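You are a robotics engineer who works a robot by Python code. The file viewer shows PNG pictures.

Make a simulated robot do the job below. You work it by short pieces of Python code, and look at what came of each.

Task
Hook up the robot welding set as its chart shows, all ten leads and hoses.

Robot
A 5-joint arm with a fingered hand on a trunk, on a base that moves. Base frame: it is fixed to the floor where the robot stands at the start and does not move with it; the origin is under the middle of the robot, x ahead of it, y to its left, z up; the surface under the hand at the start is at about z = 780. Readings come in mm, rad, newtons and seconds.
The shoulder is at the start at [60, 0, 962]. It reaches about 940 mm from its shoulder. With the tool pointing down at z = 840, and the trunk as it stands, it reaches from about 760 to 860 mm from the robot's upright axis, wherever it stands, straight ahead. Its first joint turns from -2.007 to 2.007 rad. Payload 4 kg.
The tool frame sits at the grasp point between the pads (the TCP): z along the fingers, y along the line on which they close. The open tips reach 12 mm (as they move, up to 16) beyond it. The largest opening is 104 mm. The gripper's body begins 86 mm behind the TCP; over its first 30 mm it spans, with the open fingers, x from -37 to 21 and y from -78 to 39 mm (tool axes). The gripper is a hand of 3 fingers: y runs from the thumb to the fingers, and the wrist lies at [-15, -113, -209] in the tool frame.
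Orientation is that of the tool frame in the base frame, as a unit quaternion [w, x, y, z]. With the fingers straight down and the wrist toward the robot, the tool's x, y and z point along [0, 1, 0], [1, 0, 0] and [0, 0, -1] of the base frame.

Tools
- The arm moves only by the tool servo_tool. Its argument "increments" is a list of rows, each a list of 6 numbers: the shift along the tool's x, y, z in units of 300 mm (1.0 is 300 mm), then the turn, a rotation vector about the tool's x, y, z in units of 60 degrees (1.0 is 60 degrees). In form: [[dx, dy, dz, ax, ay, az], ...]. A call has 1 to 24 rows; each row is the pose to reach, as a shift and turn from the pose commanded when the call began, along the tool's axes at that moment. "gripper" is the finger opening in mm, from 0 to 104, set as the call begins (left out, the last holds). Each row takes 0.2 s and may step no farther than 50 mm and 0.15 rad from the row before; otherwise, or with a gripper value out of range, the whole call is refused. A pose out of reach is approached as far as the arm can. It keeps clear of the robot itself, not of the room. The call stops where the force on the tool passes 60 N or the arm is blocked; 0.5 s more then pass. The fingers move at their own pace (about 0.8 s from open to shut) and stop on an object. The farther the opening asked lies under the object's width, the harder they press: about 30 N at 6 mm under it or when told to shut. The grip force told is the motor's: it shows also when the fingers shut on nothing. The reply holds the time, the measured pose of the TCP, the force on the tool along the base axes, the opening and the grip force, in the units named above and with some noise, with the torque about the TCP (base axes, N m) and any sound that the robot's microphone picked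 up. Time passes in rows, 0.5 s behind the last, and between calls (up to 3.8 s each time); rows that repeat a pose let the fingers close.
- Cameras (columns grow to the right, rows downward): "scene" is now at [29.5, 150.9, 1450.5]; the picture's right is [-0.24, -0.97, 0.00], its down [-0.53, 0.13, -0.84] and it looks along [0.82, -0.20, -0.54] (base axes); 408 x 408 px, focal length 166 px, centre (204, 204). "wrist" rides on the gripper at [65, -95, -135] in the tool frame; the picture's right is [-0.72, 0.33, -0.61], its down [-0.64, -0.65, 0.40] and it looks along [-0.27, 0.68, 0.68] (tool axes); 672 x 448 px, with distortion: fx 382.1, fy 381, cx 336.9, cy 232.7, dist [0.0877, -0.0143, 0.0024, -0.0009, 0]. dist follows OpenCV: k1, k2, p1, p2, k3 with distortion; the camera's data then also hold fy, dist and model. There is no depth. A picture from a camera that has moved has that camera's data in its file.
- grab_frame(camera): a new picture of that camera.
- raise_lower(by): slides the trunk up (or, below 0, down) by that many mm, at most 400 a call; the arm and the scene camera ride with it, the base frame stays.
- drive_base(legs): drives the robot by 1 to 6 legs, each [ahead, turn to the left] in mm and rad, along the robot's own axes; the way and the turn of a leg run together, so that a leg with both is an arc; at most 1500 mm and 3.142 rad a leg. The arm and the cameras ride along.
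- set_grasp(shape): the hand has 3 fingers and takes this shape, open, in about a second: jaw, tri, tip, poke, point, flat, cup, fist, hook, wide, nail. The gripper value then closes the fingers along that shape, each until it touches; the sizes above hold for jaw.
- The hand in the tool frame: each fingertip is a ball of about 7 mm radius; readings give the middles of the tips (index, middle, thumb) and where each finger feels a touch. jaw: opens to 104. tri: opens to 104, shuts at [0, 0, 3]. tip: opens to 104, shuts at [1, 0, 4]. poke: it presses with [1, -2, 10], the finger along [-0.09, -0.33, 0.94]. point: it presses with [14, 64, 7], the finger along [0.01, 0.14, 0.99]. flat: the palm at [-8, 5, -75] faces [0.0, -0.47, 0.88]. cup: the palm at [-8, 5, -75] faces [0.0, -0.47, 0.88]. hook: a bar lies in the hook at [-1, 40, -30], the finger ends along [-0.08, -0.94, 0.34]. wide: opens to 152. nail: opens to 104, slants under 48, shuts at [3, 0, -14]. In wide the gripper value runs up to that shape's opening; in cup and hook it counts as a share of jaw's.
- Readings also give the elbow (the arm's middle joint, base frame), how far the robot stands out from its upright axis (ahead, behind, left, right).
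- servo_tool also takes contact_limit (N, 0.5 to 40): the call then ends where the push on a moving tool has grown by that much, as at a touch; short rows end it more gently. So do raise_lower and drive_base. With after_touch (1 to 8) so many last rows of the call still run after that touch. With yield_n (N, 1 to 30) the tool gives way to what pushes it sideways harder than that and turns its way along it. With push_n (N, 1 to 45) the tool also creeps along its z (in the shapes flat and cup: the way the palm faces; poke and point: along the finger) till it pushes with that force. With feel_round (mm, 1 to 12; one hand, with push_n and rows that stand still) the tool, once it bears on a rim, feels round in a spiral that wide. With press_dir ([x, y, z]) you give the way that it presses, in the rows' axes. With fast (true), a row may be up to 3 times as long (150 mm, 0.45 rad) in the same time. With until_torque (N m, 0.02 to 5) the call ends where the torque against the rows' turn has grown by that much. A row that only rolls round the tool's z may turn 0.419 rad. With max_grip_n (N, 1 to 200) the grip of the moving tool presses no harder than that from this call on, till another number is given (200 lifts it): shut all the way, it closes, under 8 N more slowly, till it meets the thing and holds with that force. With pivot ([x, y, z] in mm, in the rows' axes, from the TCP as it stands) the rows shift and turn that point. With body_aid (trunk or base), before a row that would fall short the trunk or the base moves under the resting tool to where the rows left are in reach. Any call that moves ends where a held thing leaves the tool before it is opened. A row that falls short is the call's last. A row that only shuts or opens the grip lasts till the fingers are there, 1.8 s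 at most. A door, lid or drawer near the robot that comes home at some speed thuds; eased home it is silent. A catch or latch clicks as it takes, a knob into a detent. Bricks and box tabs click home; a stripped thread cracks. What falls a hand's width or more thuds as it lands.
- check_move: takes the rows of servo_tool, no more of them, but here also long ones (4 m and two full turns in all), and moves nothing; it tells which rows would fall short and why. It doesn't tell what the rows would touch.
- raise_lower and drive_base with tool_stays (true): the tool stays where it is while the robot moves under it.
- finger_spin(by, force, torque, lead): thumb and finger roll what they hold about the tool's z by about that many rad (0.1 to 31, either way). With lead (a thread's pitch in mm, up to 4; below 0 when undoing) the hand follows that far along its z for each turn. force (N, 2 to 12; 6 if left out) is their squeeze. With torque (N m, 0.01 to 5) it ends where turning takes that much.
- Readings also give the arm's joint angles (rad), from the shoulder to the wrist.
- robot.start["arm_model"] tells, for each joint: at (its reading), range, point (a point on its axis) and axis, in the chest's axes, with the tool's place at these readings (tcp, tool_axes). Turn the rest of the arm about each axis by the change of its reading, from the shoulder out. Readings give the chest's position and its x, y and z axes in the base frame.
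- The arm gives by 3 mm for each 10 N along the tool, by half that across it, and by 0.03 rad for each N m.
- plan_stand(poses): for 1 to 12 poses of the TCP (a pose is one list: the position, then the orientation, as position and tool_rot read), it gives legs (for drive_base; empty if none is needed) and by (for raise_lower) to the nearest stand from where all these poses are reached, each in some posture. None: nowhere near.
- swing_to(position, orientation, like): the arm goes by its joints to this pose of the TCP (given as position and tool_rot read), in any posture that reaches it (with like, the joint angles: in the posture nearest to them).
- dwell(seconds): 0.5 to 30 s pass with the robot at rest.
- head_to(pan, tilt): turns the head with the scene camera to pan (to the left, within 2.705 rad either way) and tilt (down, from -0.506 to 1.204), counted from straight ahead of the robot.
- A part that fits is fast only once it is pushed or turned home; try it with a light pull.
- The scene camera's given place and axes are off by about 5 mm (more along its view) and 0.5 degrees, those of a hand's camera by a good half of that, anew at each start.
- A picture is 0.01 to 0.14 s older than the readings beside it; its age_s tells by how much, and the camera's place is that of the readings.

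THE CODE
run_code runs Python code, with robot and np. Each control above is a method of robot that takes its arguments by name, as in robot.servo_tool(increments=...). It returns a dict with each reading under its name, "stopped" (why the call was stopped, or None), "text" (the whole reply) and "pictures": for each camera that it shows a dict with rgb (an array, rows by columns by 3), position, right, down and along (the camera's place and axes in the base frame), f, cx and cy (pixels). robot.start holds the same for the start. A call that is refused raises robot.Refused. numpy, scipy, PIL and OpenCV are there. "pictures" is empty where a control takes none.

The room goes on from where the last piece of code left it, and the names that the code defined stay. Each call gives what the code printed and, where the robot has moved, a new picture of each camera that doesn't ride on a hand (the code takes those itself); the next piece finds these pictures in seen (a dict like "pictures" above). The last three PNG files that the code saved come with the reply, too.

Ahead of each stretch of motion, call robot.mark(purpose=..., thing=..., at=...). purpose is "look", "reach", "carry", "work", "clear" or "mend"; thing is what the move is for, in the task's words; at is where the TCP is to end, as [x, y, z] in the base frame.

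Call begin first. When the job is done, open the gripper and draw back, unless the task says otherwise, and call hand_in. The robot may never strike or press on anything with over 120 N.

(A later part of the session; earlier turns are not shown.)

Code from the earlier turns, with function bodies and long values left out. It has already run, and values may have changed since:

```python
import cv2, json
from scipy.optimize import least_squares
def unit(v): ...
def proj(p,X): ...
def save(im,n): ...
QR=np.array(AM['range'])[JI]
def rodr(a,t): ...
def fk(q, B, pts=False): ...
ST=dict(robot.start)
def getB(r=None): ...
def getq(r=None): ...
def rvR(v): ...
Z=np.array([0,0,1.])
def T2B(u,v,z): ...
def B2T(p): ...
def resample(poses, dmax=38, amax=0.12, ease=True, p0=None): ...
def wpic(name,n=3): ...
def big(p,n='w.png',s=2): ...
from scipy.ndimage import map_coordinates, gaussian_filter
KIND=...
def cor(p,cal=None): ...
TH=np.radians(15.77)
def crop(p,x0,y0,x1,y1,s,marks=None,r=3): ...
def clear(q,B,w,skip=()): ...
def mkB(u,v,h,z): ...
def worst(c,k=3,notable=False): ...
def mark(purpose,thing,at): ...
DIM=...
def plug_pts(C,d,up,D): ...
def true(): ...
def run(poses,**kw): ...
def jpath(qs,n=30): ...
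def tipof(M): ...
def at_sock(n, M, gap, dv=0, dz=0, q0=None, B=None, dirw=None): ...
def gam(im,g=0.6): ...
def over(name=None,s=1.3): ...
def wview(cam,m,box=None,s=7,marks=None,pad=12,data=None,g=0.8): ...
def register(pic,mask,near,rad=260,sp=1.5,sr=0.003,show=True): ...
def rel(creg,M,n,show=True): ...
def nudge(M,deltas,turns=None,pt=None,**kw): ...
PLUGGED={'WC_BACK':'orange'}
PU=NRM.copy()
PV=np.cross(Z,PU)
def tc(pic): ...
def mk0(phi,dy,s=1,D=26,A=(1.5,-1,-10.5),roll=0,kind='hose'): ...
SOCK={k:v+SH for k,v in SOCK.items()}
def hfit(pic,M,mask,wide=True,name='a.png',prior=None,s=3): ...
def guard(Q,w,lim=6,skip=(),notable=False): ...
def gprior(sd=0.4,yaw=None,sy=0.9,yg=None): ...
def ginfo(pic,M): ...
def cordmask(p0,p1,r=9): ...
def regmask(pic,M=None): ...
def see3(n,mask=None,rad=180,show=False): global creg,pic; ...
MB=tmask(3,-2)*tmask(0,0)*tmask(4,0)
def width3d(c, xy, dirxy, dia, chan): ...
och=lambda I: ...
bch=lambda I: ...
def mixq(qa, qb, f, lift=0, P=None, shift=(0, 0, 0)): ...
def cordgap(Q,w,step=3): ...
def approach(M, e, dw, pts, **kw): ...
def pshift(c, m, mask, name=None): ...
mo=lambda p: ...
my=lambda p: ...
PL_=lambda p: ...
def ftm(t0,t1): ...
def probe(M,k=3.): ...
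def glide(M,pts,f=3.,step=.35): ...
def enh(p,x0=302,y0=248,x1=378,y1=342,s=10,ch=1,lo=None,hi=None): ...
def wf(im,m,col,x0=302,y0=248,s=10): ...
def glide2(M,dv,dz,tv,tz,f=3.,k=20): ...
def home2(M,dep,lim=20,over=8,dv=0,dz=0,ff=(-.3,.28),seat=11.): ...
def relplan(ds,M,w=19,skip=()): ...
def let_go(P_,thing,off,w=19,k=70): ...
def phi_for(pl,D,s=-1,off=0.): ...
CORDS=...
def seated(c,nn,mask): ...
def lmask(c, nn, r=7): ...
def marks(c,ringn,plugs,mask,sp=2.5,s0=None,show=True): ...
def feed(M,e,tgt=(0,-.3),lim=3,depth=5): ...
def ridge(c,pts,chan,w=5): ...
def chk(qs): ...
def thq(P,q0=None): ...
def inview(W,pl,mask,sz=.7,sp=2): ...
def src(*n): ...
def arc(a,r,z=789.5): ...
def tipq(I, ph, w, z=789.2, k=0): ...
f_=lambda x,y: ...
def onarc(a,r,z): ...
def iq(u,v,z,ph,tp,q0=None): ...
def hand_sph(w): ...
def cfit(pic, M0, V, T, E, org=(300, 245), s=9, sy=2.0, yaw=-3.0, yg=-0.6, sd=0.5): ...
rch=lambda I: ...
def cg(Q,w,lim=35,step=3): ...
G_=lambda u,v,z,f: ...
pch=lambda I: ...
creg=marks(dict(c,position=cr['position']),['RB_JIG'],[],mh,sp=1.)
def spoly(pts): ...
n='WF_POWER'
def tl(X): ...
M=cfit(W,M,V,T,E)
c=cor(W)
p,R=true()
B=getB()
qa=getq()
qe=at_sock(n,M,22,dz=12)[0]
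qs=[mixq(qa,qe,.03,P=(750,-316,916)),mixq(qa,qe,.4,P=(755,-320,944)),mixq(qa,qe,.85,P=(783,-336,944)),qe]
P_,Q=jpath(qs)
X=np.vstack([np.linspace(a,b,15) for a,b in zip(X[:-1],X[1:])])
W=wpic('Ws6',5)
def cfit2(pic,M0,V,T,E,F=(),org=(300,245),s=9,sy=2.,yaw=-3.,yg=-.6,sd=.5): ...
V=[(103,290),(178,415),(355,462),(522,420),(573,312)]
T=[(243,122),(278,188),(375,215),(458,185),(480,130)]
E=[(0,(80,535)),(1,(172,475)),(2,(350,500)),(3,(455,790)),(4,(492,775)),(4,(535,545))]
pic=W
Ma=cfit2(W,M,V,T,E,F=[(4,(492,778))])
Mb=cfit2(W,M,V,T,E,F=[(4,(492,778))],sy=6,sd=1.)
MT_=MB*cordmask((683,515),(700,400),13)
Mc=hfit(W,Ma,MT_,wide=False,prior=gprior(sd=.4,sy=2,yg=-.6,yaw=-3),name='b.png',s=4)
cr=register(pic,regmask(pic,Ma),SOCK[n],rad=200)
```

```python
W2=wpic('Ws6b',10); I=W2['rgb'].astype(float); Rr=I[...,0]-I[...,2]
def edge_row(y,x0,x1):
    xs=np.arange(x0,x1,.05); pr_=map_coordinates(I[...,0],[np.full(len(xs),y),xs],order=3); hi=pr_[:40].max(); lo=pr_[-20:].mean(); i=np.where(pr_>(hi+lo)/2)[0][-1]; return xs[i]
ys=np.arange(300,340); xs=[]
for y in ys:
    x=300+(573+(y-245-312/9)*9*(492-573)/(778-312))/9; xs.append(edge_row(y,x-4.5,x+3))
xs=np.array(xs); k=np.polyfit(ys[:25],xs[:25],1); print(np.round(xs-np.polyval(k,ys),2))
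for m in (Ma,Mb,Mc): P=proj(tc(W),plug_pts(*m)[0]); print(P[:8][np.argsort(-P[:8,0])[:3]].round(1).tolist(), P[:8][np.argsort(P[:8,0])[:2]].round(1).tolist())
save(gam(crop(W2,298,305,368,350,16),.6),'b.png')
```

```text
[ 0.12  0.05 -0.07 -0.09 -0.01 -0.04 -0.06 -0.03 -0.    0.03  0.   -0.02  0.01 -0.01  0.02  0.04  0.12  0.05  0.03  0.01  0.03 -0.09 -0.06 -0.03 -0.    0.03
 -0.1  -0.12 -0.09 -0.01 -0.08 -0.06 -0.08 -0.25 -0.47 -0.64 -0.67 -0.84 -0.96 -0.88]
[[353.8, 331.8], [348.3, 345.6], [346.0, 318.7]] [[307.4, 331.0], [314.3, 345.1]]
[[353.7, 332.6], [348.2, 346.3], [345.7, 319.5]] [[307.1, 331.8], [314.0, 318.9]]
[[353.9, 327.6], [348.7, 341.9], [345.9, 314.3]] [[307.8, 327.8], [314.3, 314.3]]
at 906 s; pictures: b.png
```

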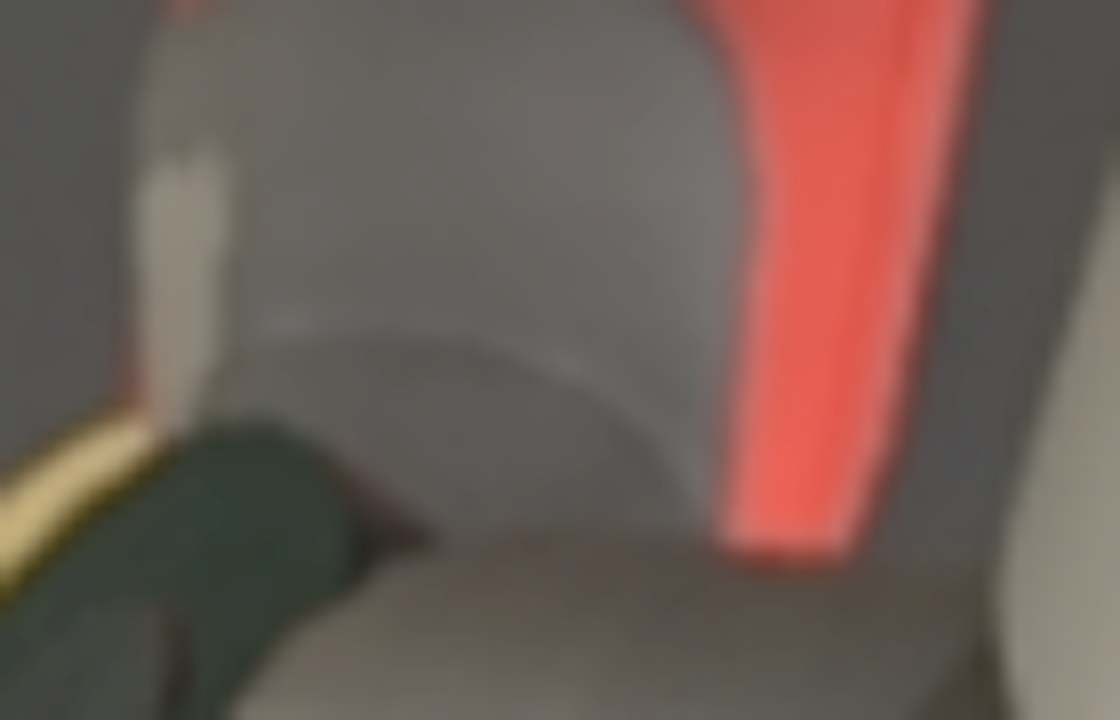

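```python
M=Ma; p_,R_,e=rel(cr,M,n); d=R_@M[1]; dw=np.degrees([d@PV,d[2]]); REF=[W2,M]
mark('carry','red lead plug into wire feeder POWER',true()[0]+PU*(17.5-e[0])-Z*e[2])
approach(M,e,dw+[0,.3],[(-11,0,4.5),(-5,0,0)])
M1,e1,dw1=see3(n,rad=180,show=True); ginfo(pic,M1); big(pic); save(gam(crop(pic,300,245,390,355,9),.6),'b.png'); save(wview(tc(pic),M1,s=6),'a.png')
```

```text
tip(depth,left,up) [-21.3   0.5  15.4] dir [-0.7  3.5]
t 907.9 stop None T [ 842.1 -347.7  911.8] F [ 0.2  0.5 -1.1] w 12.9 ff 29.8 q [ 0.3   0.98  2.01 -0.43 -2.35]
    touch: [[2.0, 10.6, -11.5], -, [1.6, -10.9, -9.8]]
   track [ 0.19 -0.06  0.6   0.31] res 0.9 tip [-22.   -7.3  21.8]
reg [3.5 1.3 1.1] [ 0.02 -0.04 -0.03] sd [0.1 0.  0. ] 3296 2.9
   tip(depth,left,up) [-4.7  0.8  1.4] dir [-0.7 -0.1]
   A [  4.6  -1.1 -13.1] D 26.9 phi 52.0 yaw -6.8 tip [-22.   -7.3  21.8]
at 908 s; pictures: scene, w.png, b.png, a.png
```

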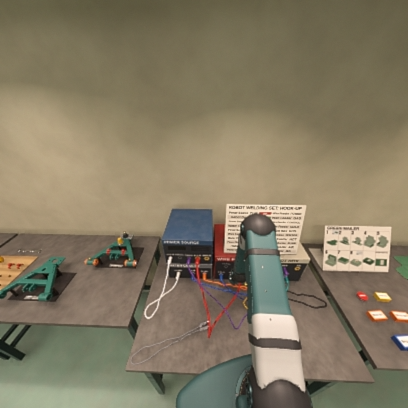

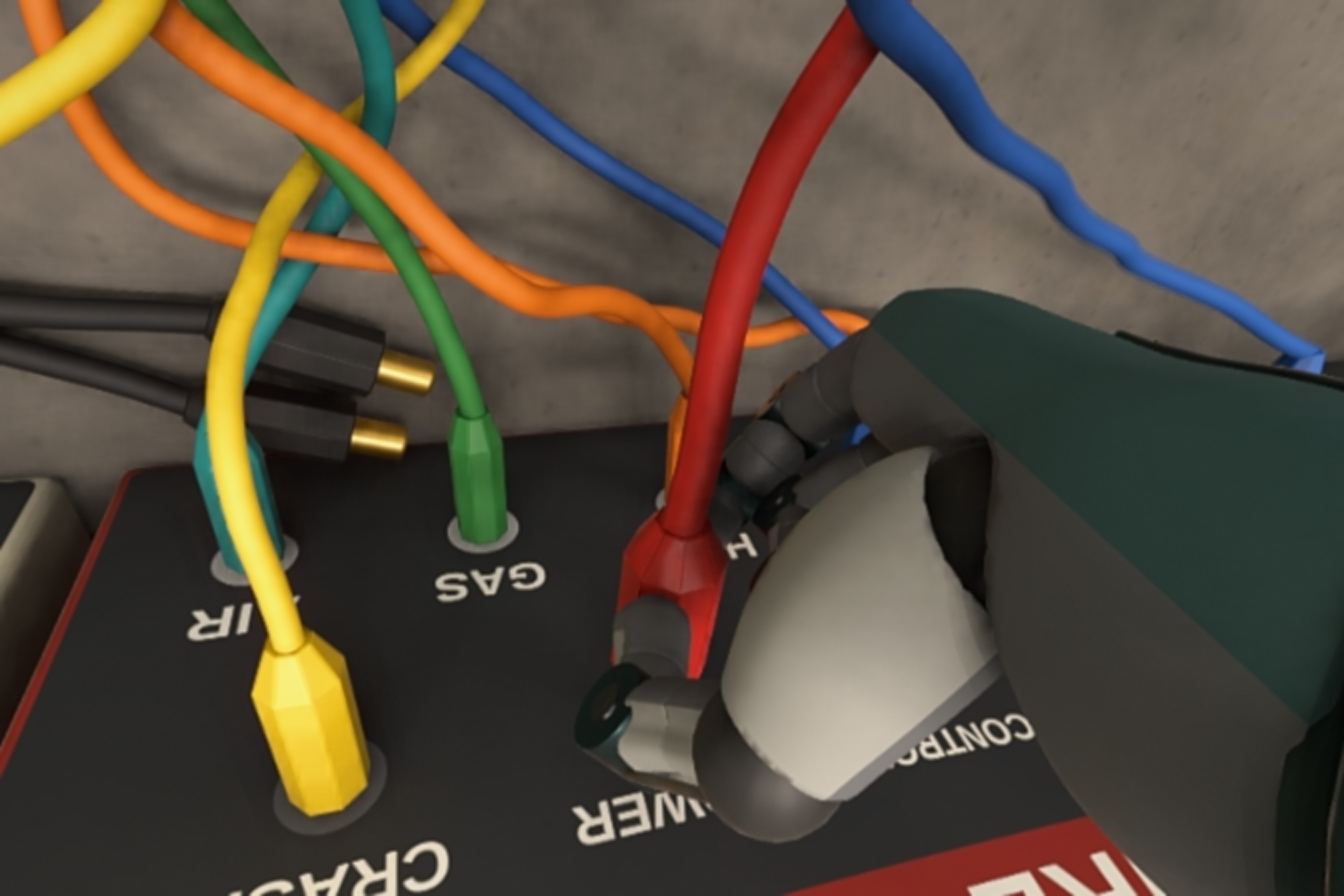

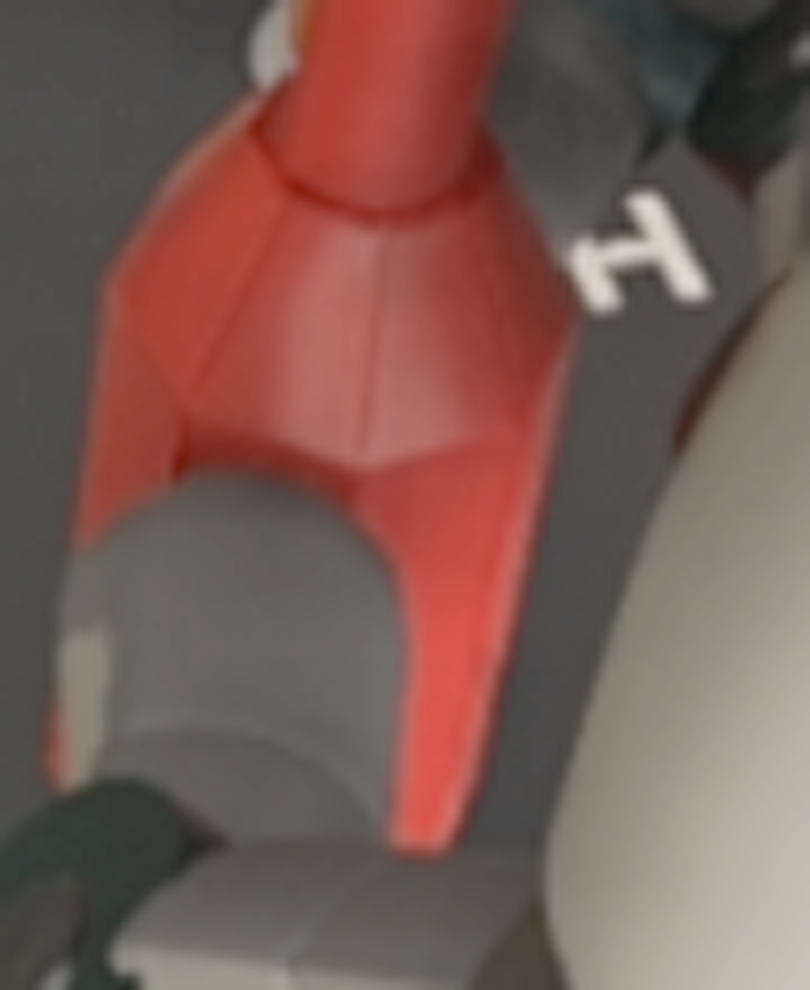

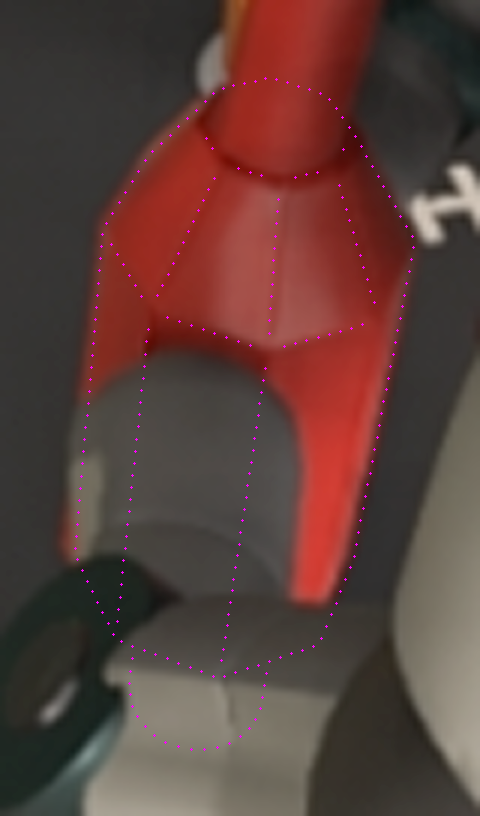

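```python
V=[(108,288),(185,418),(362,472),(528,428),(580,322)]; T=[(252,125),(288,192),(385,225),(470,198),(497,140)]; E=[(0,(75,540)),(0,(50,730)),(1,(175,470)),(2,(355,505)),(4,(532,545)),(4,(482,760))]
M=cfit2(pic,M1,V,T,E,F=[(4,(480,778)),(0,(45,770))]); save(wview(tc(pic),M,s=6),'a.png')
p_,R_,e=rel(creg,M,n); d=R_@M[1]; dw=np.degrees([d@PV,d[2]])
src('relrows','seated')
```

```text
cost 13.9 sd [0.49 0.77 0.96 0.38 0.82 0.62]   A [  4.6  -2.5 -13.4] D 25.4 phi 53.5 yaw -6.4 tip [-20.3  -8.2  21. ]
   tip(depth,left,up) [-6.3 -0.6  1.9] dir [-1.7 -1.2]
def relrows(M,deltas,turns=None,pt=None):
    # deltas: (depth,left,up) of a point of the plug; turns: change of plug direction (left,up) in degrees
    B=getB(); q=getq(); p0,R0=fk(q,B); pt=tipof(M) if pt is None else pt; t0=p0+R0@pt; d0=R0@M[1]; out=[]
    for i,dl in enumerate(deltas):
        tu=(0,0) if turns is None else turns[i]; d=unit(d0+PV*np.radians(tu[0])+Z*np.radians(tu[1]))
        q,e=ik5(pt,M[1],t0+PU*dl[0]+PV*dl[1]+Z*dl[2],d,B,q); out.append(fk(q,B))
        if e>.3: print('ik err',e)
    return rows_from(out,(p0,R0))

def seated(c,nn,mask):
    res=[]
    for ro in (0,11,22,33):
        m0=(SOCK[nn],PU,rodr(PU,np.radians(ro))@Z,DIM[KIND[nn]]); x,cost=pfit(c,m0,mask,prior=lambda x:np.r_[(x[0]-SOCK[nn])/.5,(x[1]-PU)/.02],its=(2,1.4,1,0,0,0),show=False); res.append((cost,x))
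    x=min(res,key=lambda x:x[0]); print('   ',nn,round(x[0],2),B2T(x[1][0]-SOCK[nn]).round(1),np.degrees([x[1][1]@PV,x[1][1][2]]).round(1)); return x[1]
at 908 s; pictures: a.png
```

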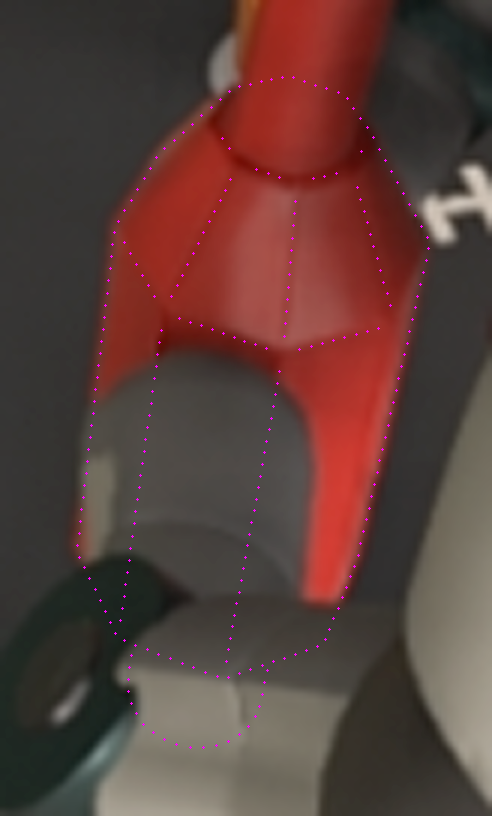

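```python
sh=unit(M[0]-tc(pic)['position'])*1.5; M=(M[0]+sh,M[1],M[2],M[3]); p_,R_,e=rel(creg,M,n); REF=[pic,M]
l,u=0-e[1],-.2-e[2]; g=-e[0]; ks=np.r_[max(0,g-2.6),np.arange(g-1.6,g+2.2,.55),np.arange(g+2.8,g+7.1,1.)]
p0=true()[0]; r=nudge(M,[(k,l,u) for k in ks],turns=[(1.4,.7)]*len(ks),contact_limit=4); print(B2T(true()[0]-p0).round(1))
M1,e1,dw1=see3(n,rad=180); save(gam(crop(pic,270,225,420,385,6),.7),'b.png')
```

```text
tip(depth,left,up) [-5.1 -0.3  1. ] dir [-1.7 -1.2]
t 910.7 stop stopped in row 10: the force on the tool changed by as much  T [ 846.  -347.4  909.6] F [-2.1  1.2 -0.1] w 13.0 ff 30.1 q [ 0.3   0.99  2.   -0.43 -2.38]
    touch: [[1.9, 11.1, -11.8], -, [1.6, -10.9, -11.2]]
[ 4.8  0.5 -1.6]
   track [-0.16 -0.01 -0.02  0.38] res 0.53 tip [-20.8  -7.5  22. ]
   tip(depth,left,up) [-0.8  0.1 -0.7] dir [-0.3 -0.9]
at 911 s; pictures: scene, b.png
```

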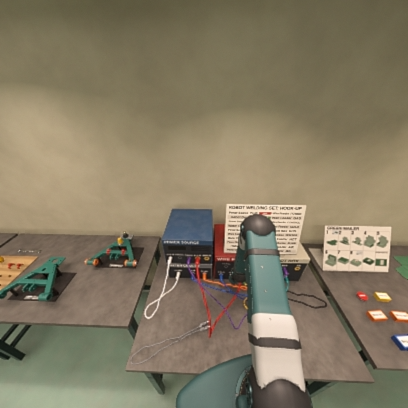

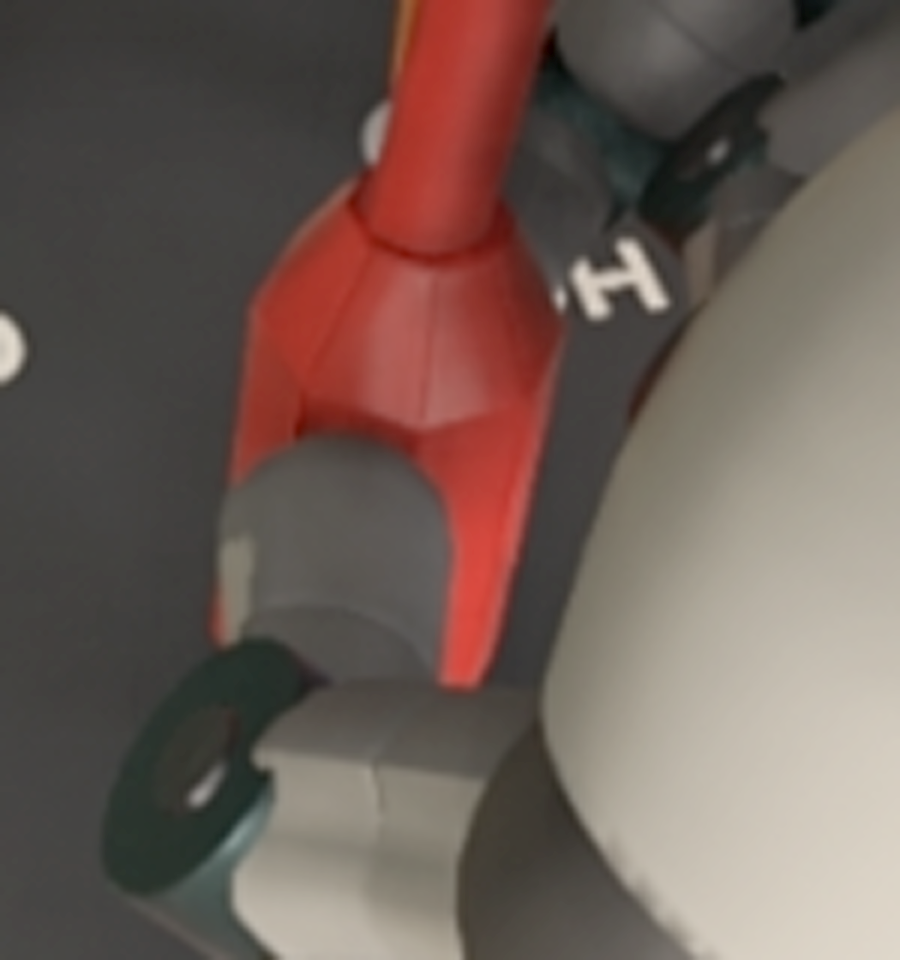

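```python
M=M1; R0=fk(getq(),getB())[1]; p0=true()[0]
r=nudge(M,[(0,.05*min(i,4),.12*min(i,4)) for i in range(1,9)],push_n=6.5,press_dir=[float(x) for x in R0.T@PU]); print(B2T(true()[0]-p0).round(1),r.get('heard'))
M1,e1,dw1=see3(n,rad=180); save(gam(crop(pic,270,225,420,385,6),.7),'b.png')
```

```text
t 912.6 stop None T [ 850.7 -348.9  910.8] F [-3.  -0.4  2.4] w 13.0 ff 29.5 q [ 0.31  1.    1.98 -0.42 -2.39]
    touch: [[2.7, 11.5, -11.4], -, [1.3, -10.9, -10.9]]
[ 5.1 -2.  -0.2] None
   track [-0.03  0.11 -0.69  0.77] res 0.95 tip [-21.2  -7.5  21.9]
   tip(depth,left,up) [ 3.7 -0.6 -0.2] dir [ 0.2 -0.5]
at 913 s; pictures: scene, b.png
```

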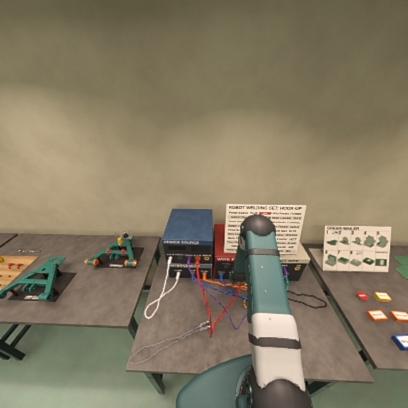

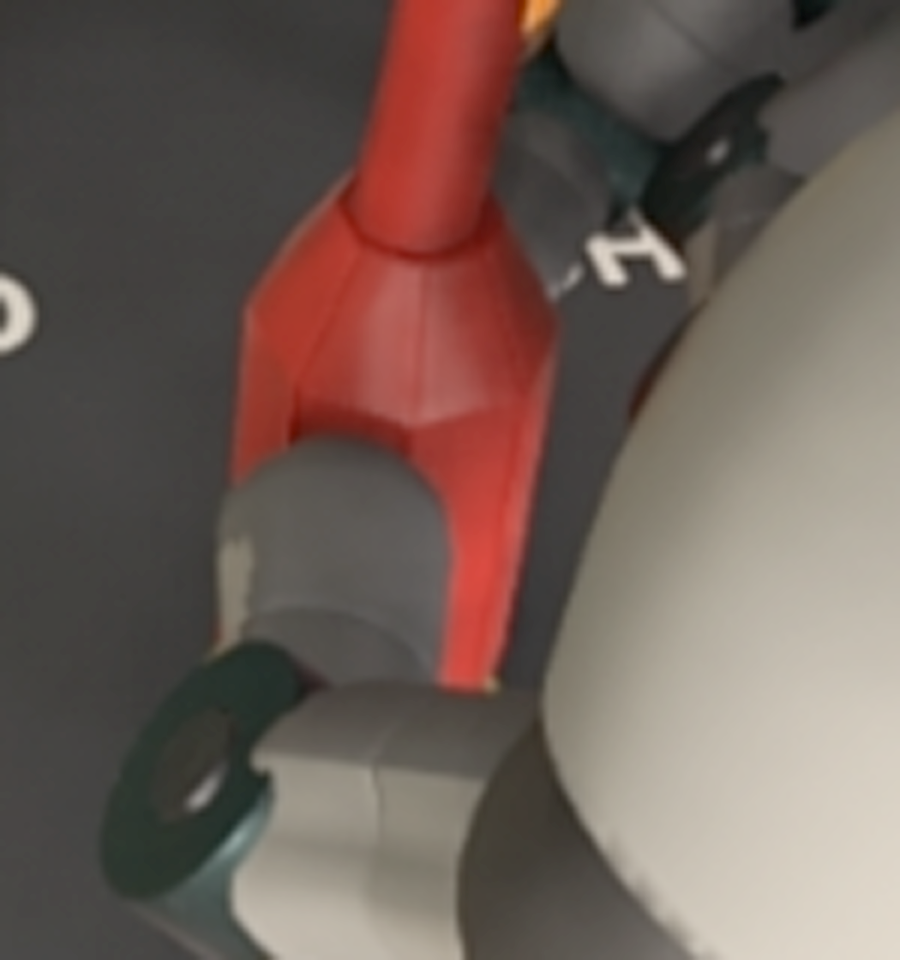

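```python
M=M1; p0=true()[0]; mark('work','red lead plug, push home in POWER',p0+PU*14)
r=home2(M,4.2,lim=20,over=5.5,dv=0,dz=.7,ff=(0,.03)); print(B2T(true()[0]-p0).round(1))
M1,e1,dw1=see3(n,rad=180); big(pic)
```

```text
t 914.7 stop None T [ 862.1 -346.4  910.5] F [-16.   -0.7   0.3] w 13.9 ff 29.8 q [ 0.3   1.    1.94 -0.38 -2.38]
    touch: [[3.4, 11.2, -12.2], -, [2.3, -11.4, -10.9]]
None [-0.02 -0.16  0.  ]
[11.3  2.7  1. ]
   track [-1.35  0.08  0.54  1.47] res 1.04 tip [-19.7  -7.4  21.4]
   tip(depth,left,up) [12.8 -0.2  0.1] dir [-0.8 -1.5]
at 915 s; pictures: scene, w.png
```

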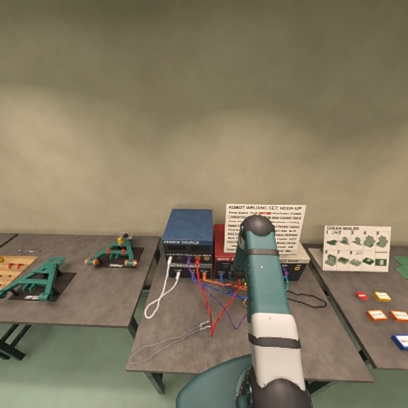

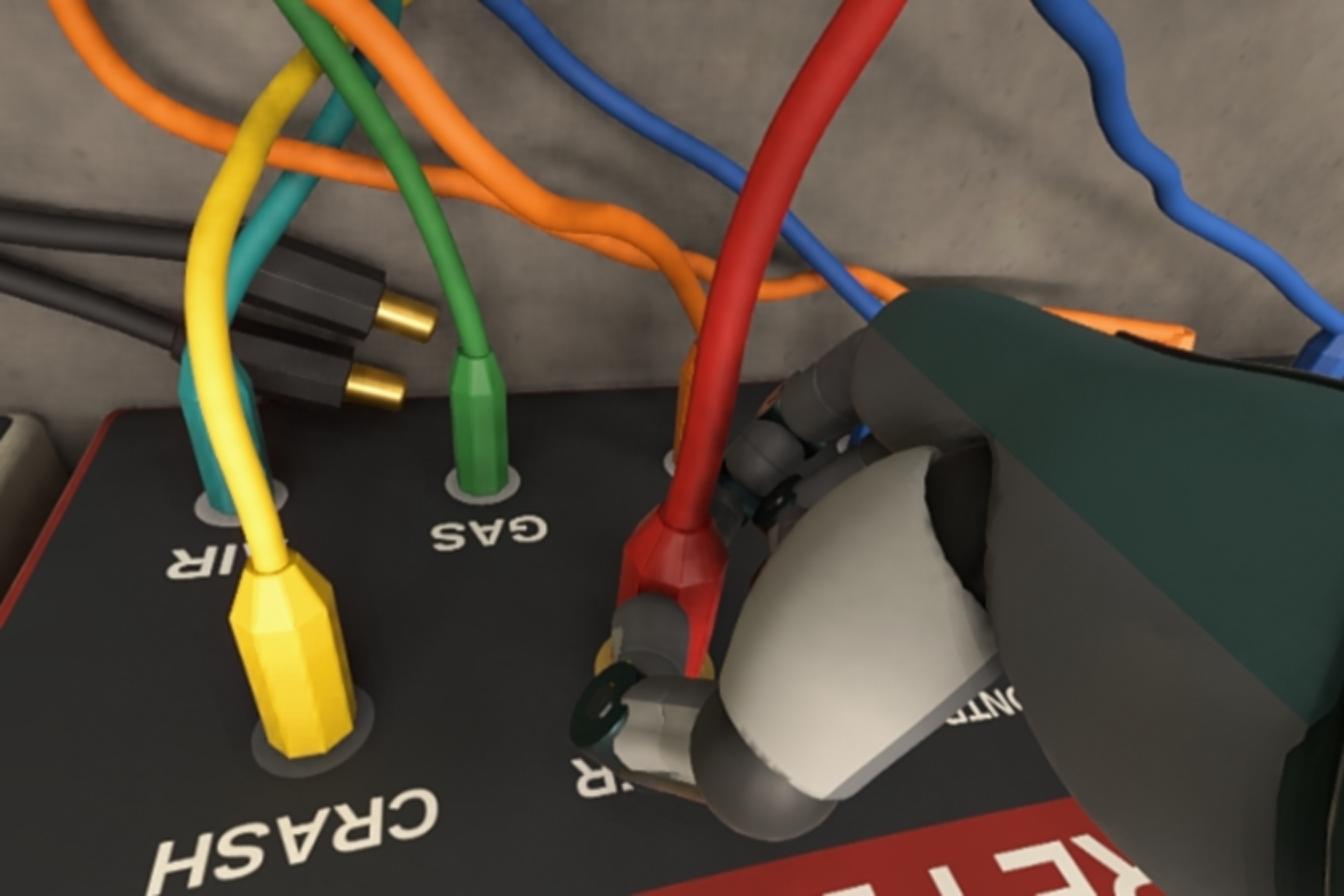

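```python
M=M1; p0=true()[0]
r=nudge(M,[(k,0,0) for k in (1.2,2.4,3.6,4.8,6)],contact_limit=12); print(r.get('heard'),B2T(true()[0]-p0).round(1))
M1,e1,dw1=see3(n,rad=180); save(gam(crop(pic,270,225,420,385,6),.7),'b.png')
```

```text
t 916.2 stop None T [ 865.4 -346.5  911. ] F [-19.1  -2.6   2.5] w 14.1 ff 30.3 q [ 0.3   1.01  1.93 -0.37 -2.38]
    touch: [[2.9, 10.9, -12.6], -, [3.3, -10.8, -11.5]]
    heard: snap
snap [ 3.4 -0.6  0.6]
   track [-1.6   0.23  0.27  1.75] res 1.24 tip [-19.6  -7.3  21.1]
   tip(depth,left,up) [16.9 -0.4 -0.4] dir [-0.5 -1.5]
at 916 s; pictures: scene, b.png
```

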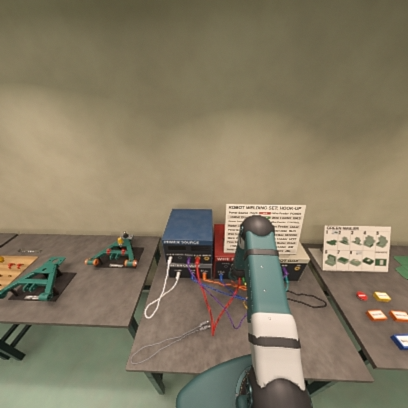

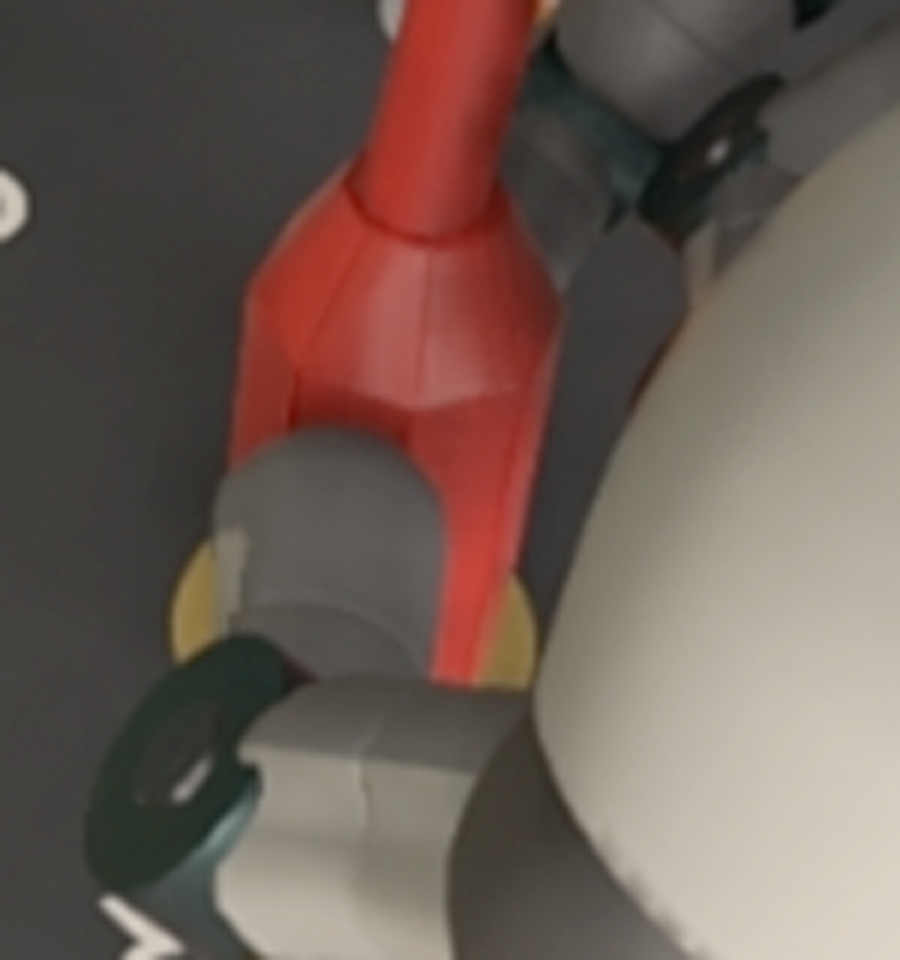

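```python
M=M1; PLUGGED['WF_POWER']='red'; print(PLUGGED)
S=over('Sx20',1.6); save(cv2.resize(S['rgb'][235:375,125:300],None,fx=8,fy=8,interpolation=cv2.INTER_CUBIC),'s.png')
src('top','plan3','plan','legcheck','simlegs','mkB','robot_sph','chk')
```

```text
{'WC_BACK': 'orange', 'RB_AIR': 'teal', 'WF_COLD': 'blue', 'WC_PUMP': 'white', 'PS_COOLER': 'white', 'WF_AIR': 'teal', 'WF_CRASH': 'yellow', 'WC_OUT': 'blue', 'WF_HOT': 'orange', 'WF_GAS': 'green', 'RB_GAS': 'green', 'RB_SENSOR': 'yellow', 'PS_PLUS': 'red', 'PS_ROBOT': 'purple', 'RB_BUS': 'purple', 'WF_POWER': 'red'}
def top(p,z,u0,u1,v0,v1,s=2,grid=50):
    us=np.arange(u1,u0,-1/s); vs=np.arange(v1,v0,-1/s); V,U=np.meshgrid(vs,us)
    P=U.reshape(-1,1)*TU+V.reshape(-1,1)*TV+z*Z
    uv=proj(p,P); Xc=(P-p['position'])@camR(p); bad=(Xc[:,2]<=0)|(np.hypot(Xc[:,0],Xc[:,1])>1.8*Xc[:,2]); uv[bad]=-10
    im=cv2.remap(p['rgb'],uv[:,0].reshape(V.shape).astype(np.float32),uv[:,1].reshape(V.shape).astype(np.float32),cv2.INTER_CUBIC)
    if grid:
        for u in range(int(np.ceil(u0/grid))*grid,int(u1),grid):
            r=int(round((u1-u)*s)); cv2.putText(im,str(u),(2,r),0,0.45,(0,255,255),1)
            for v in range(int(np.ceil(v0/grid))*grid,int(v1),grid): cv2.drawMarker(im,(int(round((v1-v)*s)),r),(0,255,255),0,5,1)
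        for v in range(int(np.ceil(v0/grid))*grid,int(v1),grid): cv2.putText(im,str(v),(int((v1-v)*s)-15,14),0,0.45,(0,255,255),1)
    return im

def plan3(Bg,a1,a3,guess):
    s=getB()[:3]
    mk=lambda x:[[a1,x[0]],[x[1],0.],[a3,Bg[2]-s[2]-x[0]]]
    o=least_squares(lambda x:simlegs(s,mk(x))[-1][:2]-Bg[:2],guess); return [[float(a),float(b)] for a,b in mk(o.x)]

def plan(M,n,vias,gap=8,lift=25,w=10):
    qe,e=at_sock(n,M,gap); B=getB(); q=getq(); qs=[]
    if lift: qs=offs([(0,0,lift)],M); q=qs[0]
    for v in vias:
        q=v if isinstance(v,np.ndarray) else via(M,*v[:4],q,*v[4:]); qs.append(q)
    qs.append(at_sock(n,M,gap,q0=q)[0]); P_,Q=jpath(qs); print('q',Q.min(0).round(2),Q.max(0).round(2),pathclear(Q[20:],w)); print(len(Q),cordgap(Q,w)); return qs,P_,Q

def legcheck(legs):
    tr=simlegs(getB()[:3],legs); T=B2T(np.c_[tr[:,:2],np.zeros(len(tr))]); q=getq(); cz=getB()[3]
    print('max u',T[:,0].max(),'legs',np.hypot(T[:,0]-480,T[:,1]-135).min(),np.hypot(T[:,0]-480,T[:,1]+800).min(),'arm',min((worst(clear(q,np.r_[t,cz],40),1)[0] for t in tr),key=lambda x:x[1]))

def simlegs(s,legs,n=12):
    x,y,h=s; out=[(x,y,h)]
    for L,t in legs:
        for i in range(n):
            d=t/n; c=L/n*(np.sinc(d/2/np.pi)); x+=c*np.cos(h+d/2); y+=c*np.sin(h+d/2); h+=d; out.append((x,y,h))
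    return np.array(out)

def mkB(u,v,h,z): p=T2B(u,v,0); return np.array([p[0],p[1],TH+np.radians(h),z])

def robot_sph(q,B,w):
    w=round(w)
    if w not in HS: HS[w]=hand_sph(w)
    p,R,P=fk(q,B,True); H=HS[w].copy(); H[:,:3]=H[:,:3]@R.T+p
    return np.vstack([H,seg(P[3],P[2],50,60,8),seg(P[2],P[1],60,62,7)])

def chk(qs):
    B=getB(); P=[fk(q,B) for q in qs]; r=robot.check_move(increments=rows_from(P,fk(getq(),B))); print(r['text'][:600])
at 916 s; pictures: o2.png, s.png
```

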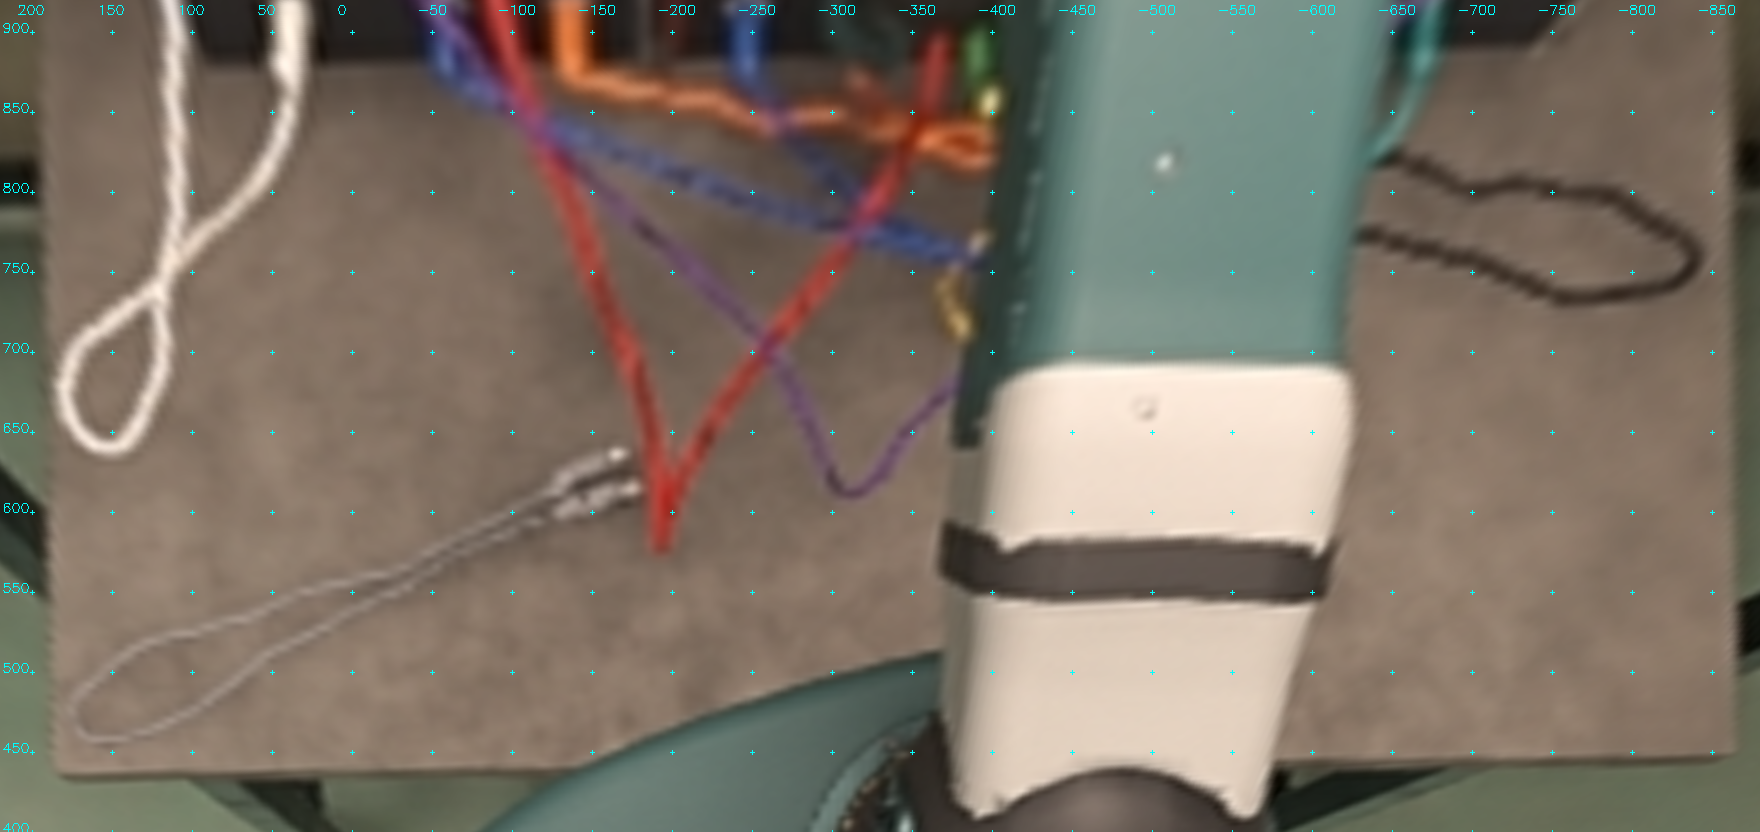

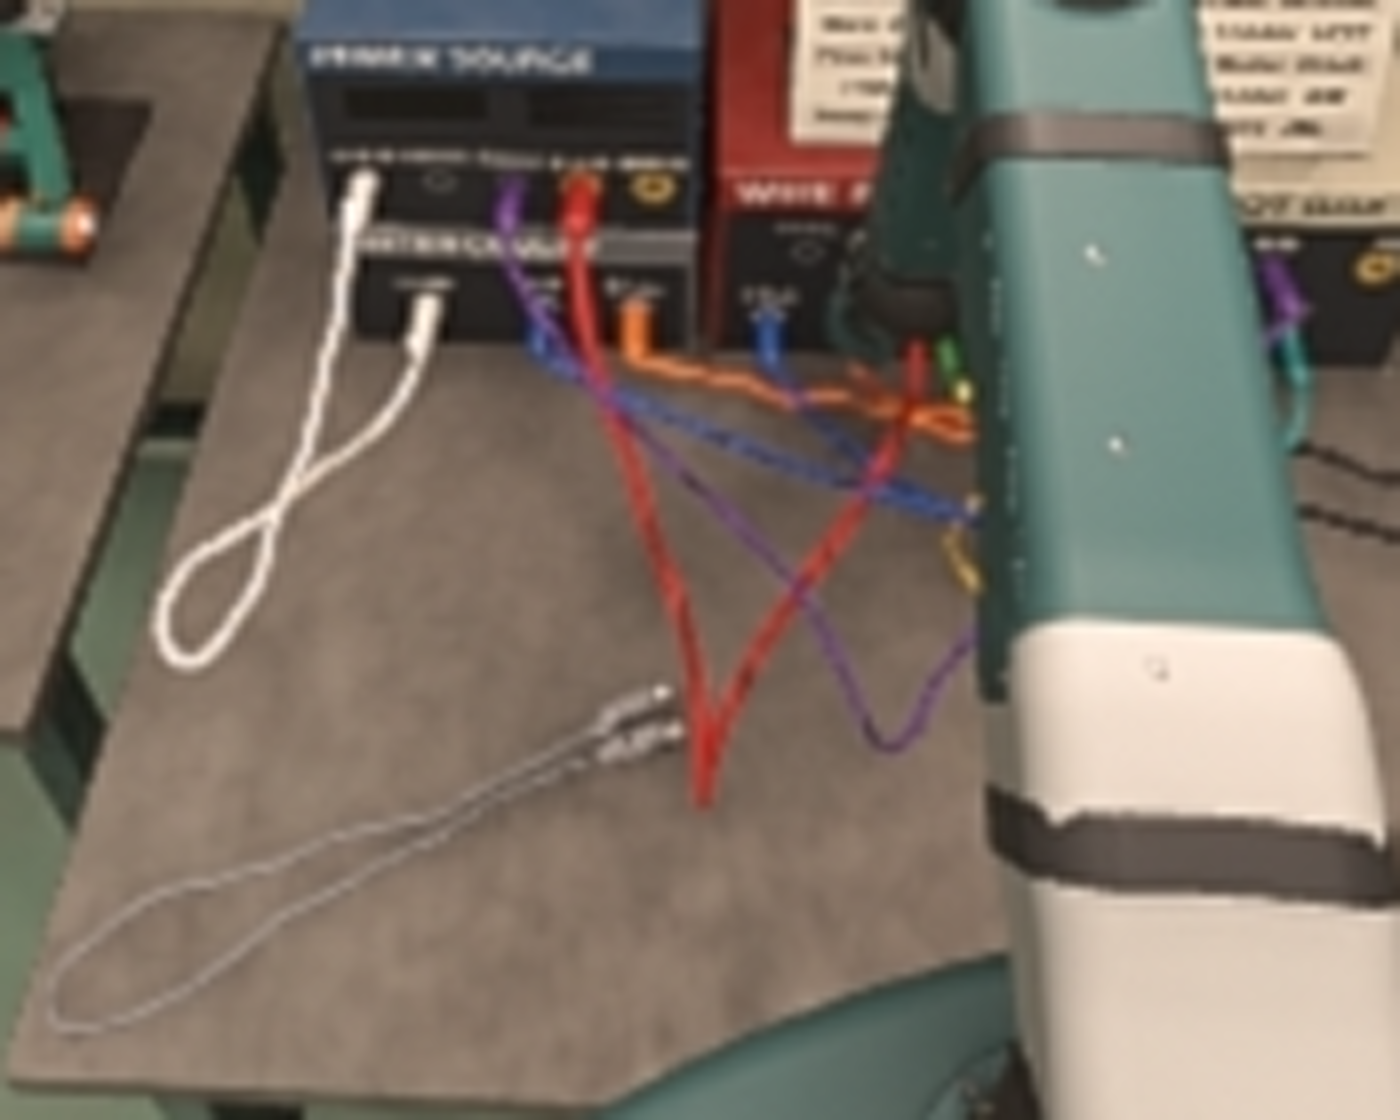

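```python
print(QR); B=getB(); print(B2T(np.r_[B[:2],0]),np.degrees(B[2]-TH))
def room2(n,s,phi,B,D=27,w=None):
    global PLUGGED
    k=KIND[n]; M=mk0(phi,-.06,s,D=D,A=(2.5,-.7,-14),kind=k); q,e=at_sock(n,M,-DIM[k]['Lp'],B=B); w=w or (22 if k=='pow' else 17)
    c=worst(clear(q,B,w),2,); return round(e,1),q.round(2),c,round(np.degrees(np.arcsin(fk(q,B)[1][2,1])))
for nm,Bx in (('N',B),('L',mkB(254,-120,16,1290))):
  for n_,s in (('PS_FEEDER',-1),('PS_FEEDER',1),('WF_CONTROL',-1),('PS_MINUS',-1),('PS_MINUS',1)):
    for f in (20,30,40,50): print(nm,n_,s,f,*room2(n_,s,f,Bx,29))
for s in (-1,1):
    for f in (20,30,40,50): print('N RB_JIG',s,f,*room2('RB_JIG',s,f,B,29))
```

```text
[[-1.955  1.955]
 [-0.314  2.705]
 [ 0.035  2.566]
 [-2.007  2.007]
 [-3.002  3.002]]
[ 252.772 -318.433    0.   ] 16.43022808635227
N PS_FEEDER -1 20 0.0 [-0.26  1.02  1.34  0.5  -1.27] [('PS_COOLER', -7.6, 6), ('PS', 14.4, 19)] -31
N PS_FEEDER -1 30 0.0 [-0.27  0.96  1.51  0.23 -1.35] [('PS_COOLER', -4.3, 6), ('PS', 18.2, 19)] -28
N PS_FEEDER -1 40 0.0 [-0.27  0.93  1.65 -0.03 -1.44] [('PS_COOLER', -1.0, 6), ('PS_ROBOT', 16.6, 27)] -26
N PS_FEEDER -1 50 0.0 [-0.27  0.92  1.76 -0.29 -1.53] [('PS_COOLER', 2.3, 5), ('PS_ROBOT', 14.9, 27)] -25
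N PS_FEEDER 1 20 0.0 [-0.22  0.94  1.58  0.34  2.36] [('PS_ROBOT', -16.0, 9), ('PS', 14.9, 54)] -47
N PS_FEEDER 1 30 0.0 [-0.23  0.92  1.7   0.09  2.51] [('PS_ROBOT', -13.4, 10), ('PS', 21.0, 24)] -55
N PS_FEEDER 1 40 0.0 [-0.24  0.93  1.79 -0.16  2.69] [('PS_ROBOT', -4.2, 10), ('PS', 21.0, 24)] -64
N PS_FEEDER 1 50 0.0 [-0.25  0.96  1.85 -0.4   2.91] [('PS_ROBOT', 8.7, 11), ('PS', 21.0, 24)] -75
N WF_CONTROL -1 20 0.0 [ 0.17  1.02  1.66  0.23 -1.72] [('WF', 14.3, 19), ('PS', 23.4, 36)] -38
N WF_CONTROL -1 30 0.0 [ 0.17  0.99  1.77  0.   -1.83] [('WF', 18.1, 19), ('PS', 33.5, 36)] -39
N WF_CONTROL -1 40 0.0 [ 0.17  0.99  1.87 -0.22 -1.95] [('WF', 20.2, 24), ('WF_POWER', 42.2, 27)] -42
N WF_CONTROL -1 50 0.0 [ 0.17  1.01  1.94 -0.42 -2.09] [('WF', 20.3, 24), ('WF_COLD', 41.9, 2)] -46
N PS_MINUS -1 20 0.0 [-0.03  0.89  1.63  0.37 -1.51] [('PS_PLUS', -10.6, 6), ('PS', 14.2, 19)] -35
N PS_MINUS -1 30 0.0 [-0.03  0.85  1.76  0.14 -1.61] [('PS_PLUS', -6.4, 6), ('PS', 18.0, 19)] -35
N PS_MINUS -1 40 0.0 [-0.04  0.83  1.87 -0.09 -1.72] [('PS_PLUS', -5.4, 20), ('PS', 20.0, 24)] -35
N PS_MINUS -1 50 0.0 [-0.04  0.83  1.96 -0.3  -1.84] [('PS_PLUS', -5.7, 20), ('PS', 20.1, 24)] -37
N PS_MINUS 1 20 0.0 [0.04 0.84 1.81 0.25 2.08] [('PS', 17.2, 54), ('PS_PLUS', 22.5, 25)] -43
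N PS_MINUS 1 30 0.0 [0.04 0.82 1.91 0.03 2.22] [('PS', 20.7, 24), ('PS_PLUS', 24.1, 25)] -48
N PS_MINUS 1 40 0.0 [ 0.03  0.84  1.99 -0.19  2.38] [('PS', 20.7, 24), ('PS_PLUS', 26.3, 25)] -54
N PS_MINUS 1 50 0.0 [ 0.02  0.86  2.04 -0.4   2.57] [('PS', 20.7, 24), ('PS_PLUS', 28.7, 24)] -62
L PS_FEEDER -1 20 0.0 [ 0.03  0.87  1.68  0.35 -1.58] [('PS_COOLER', -6.9, 8), ('PS', 14.4, 19)] -36
L PS_FEEDER -1 30 0.0 [ 0.03  0.83  1.81  0.12 -1.68] [('PS_COOLER', -3.0, 20), ('PS', 18.2, 19)] -36
L PS_FEEDER -1 40 0.0 [ 0.02  0.81  1.91 -0.1  -1.79] [('PS_COOLER', -3.3, 20), ('PS', 20.3, 24)] -38
L PS_FEEDER -1 50 0.0 [ 0.02  0.82  1.99 -0.31 -1.92] [('PS_COOLER', -3.3, 20), ('PS', 20.4, 24)] -40
L PS_FEEDER 1 20 0.0 [0.11 0.82 1.84 0.24 2.01] [('PS_ROBOT', -14.0, 8), ('PS', 17.6, 54)] -42
L PS_FEEDER 1 30 0.0 [0.1  0.81 1.94 0.02 2.14] [('PS_ROBOT', -13.0, 9), ('PS', 21.0, 24)] -46
L PS_FEEDER 1 40 0.0 [ 0.09  0.82  2.02 -0.2   2.3 ] [('PS_ROBOT', -7.1, 9), ('PS', 21.0, 24)] -52
L PS_FEEDER 1 50 0.0 [ 0.08  0.85  2.07 -0.4   2.48] [('PS_ROBOT', 2.6, 9), ('PS', 21.0, 24)] -59
L WF_CONTROL -1 20 0.0 [ 0.52  1.04  1.61  0.24 -2.08] [('WF', 14.3, 19), ('PS', 21.4, 36)] -43
L WF_CONTROL -1 30 0.0 [ 0.52  1.02  1.73  0.01 -2.21] [('WF', 18.1, 19), ('PS', 31.2, 36)] -47
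L WF_CONTROL -1 40 0.0 [ 0.52  1.02  1.83 -0.21 -2.36] [('WF', 20.2, 24), ('WF_COLD', 39.4, 2)] -53
L WF_CONTROL -1 50 0.0 [ 0.52  1.04  1.89 -0.43 -2.54] [('WF', 20.3, 24), ('WF_COLD', 36.1, 4)] -61
L PS_MINUS -1 20 0.0 [ 0.31  0.84  1.74  0.32 -1.87] [('PS_PLUS', -10.7, 8), ('PS', 14.2, 19)] -40
L PS_MINUS -1 30 0.0 [ 0.31  0.81  1.86  0.1  -1.99] [('PS_PLUS', -9.7, 21), ('PS', 18.0, 19)] -43
L PS_MINUS -1 40 0.0 [ 0.31  0.8   1.96 -0.12 -2.12] [('PS_PLUS', -12.3, 21), ('PS', 20.0, 24)] -47
L PS_MINUS -1 50 0.0 [ 0.31  0.81  2.04 -0.32 -2.28] [('PS_PLUS', -10.1, 21), ('PS', 20.1, 24)] -52
L PS_MINUS 1 20 0.0 [0.42 0.81 1.85 0.24 1.69] [('PS', 18.6, 54), ('PS_PLUS', 19.8, 26)] -37
L PS_MINUS 1 30 0.0 [0.41 0.8  1.95 0.02 1.81] [('PS_PLUS', 20.0, 26), ('PS', 20.7, 24)] -39
L PS_MINUS 1 40 0.0 [ 0.4   0.8   2.03 -0.2   1.94] [('PS_PLUS', 20.7, 26), ('PS', 20.7, 24)] -42
L PS_MINUS 1 50 0.0 [ 0.4   0.83  2.09 -0.4   2.1 ] [('PS', 20.7, 24), ('PS_PLUS', 22.1, 26)] -46
N RB_JIG -1 20 0.0 [ 0.87  1.23  1.18  0.44 -2.44] [('RB_BUS', 3.6, 23), ('RB', 14.0, 19)] -49
N RB_JIG -1 30 0.0 [ 0.87  1.19  1.35  0.15 -2.59] [('RB_BUS', -4.3, 36), ('RB', 17.8, 19)] -57
N RB_JIG -1 40 0.0 [ 0.88  1.18  1.48 -0.13 -2.77] [('RB_BUS', -5.7, 36), ('RB', 19.8, 24)] -67
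N RB_JIG -1 50 1.2 [ 0.88  1.21  1.55 -0.38 -2.99] [('RB_BUS', 5.0, 36), ('RB', 19.6, 24)] -79
N RB_JIG 1 20 0.0 [0.96 1.24 1.17 0.42 1.13] [('RB', 20.5, 24), ('RB_BUS', 37.3, 27)] -28
N RB_JIG 1 30 0.0 [0.96 1.19 1.36 0.12 1.22] [('RB', 20.5, 24), ('RB_BUS', 33.9, 27)] -24
N RB_JIG 1 40 0.0 [ 0.96  1.18  1.48 -0.17  1.3 ] [('RB', 20.5, 24), ('RB_BUS', 30.9, 27)] -20
N RB_JIG 1 50 0.0 [ 0.96  1.21  1.55 -0.45  1.37] [('RB', 20.5, 24), ('RB_BUS', 28.4, 27)] -17
at 916 s; pictures: none, as the robot has not moved
```

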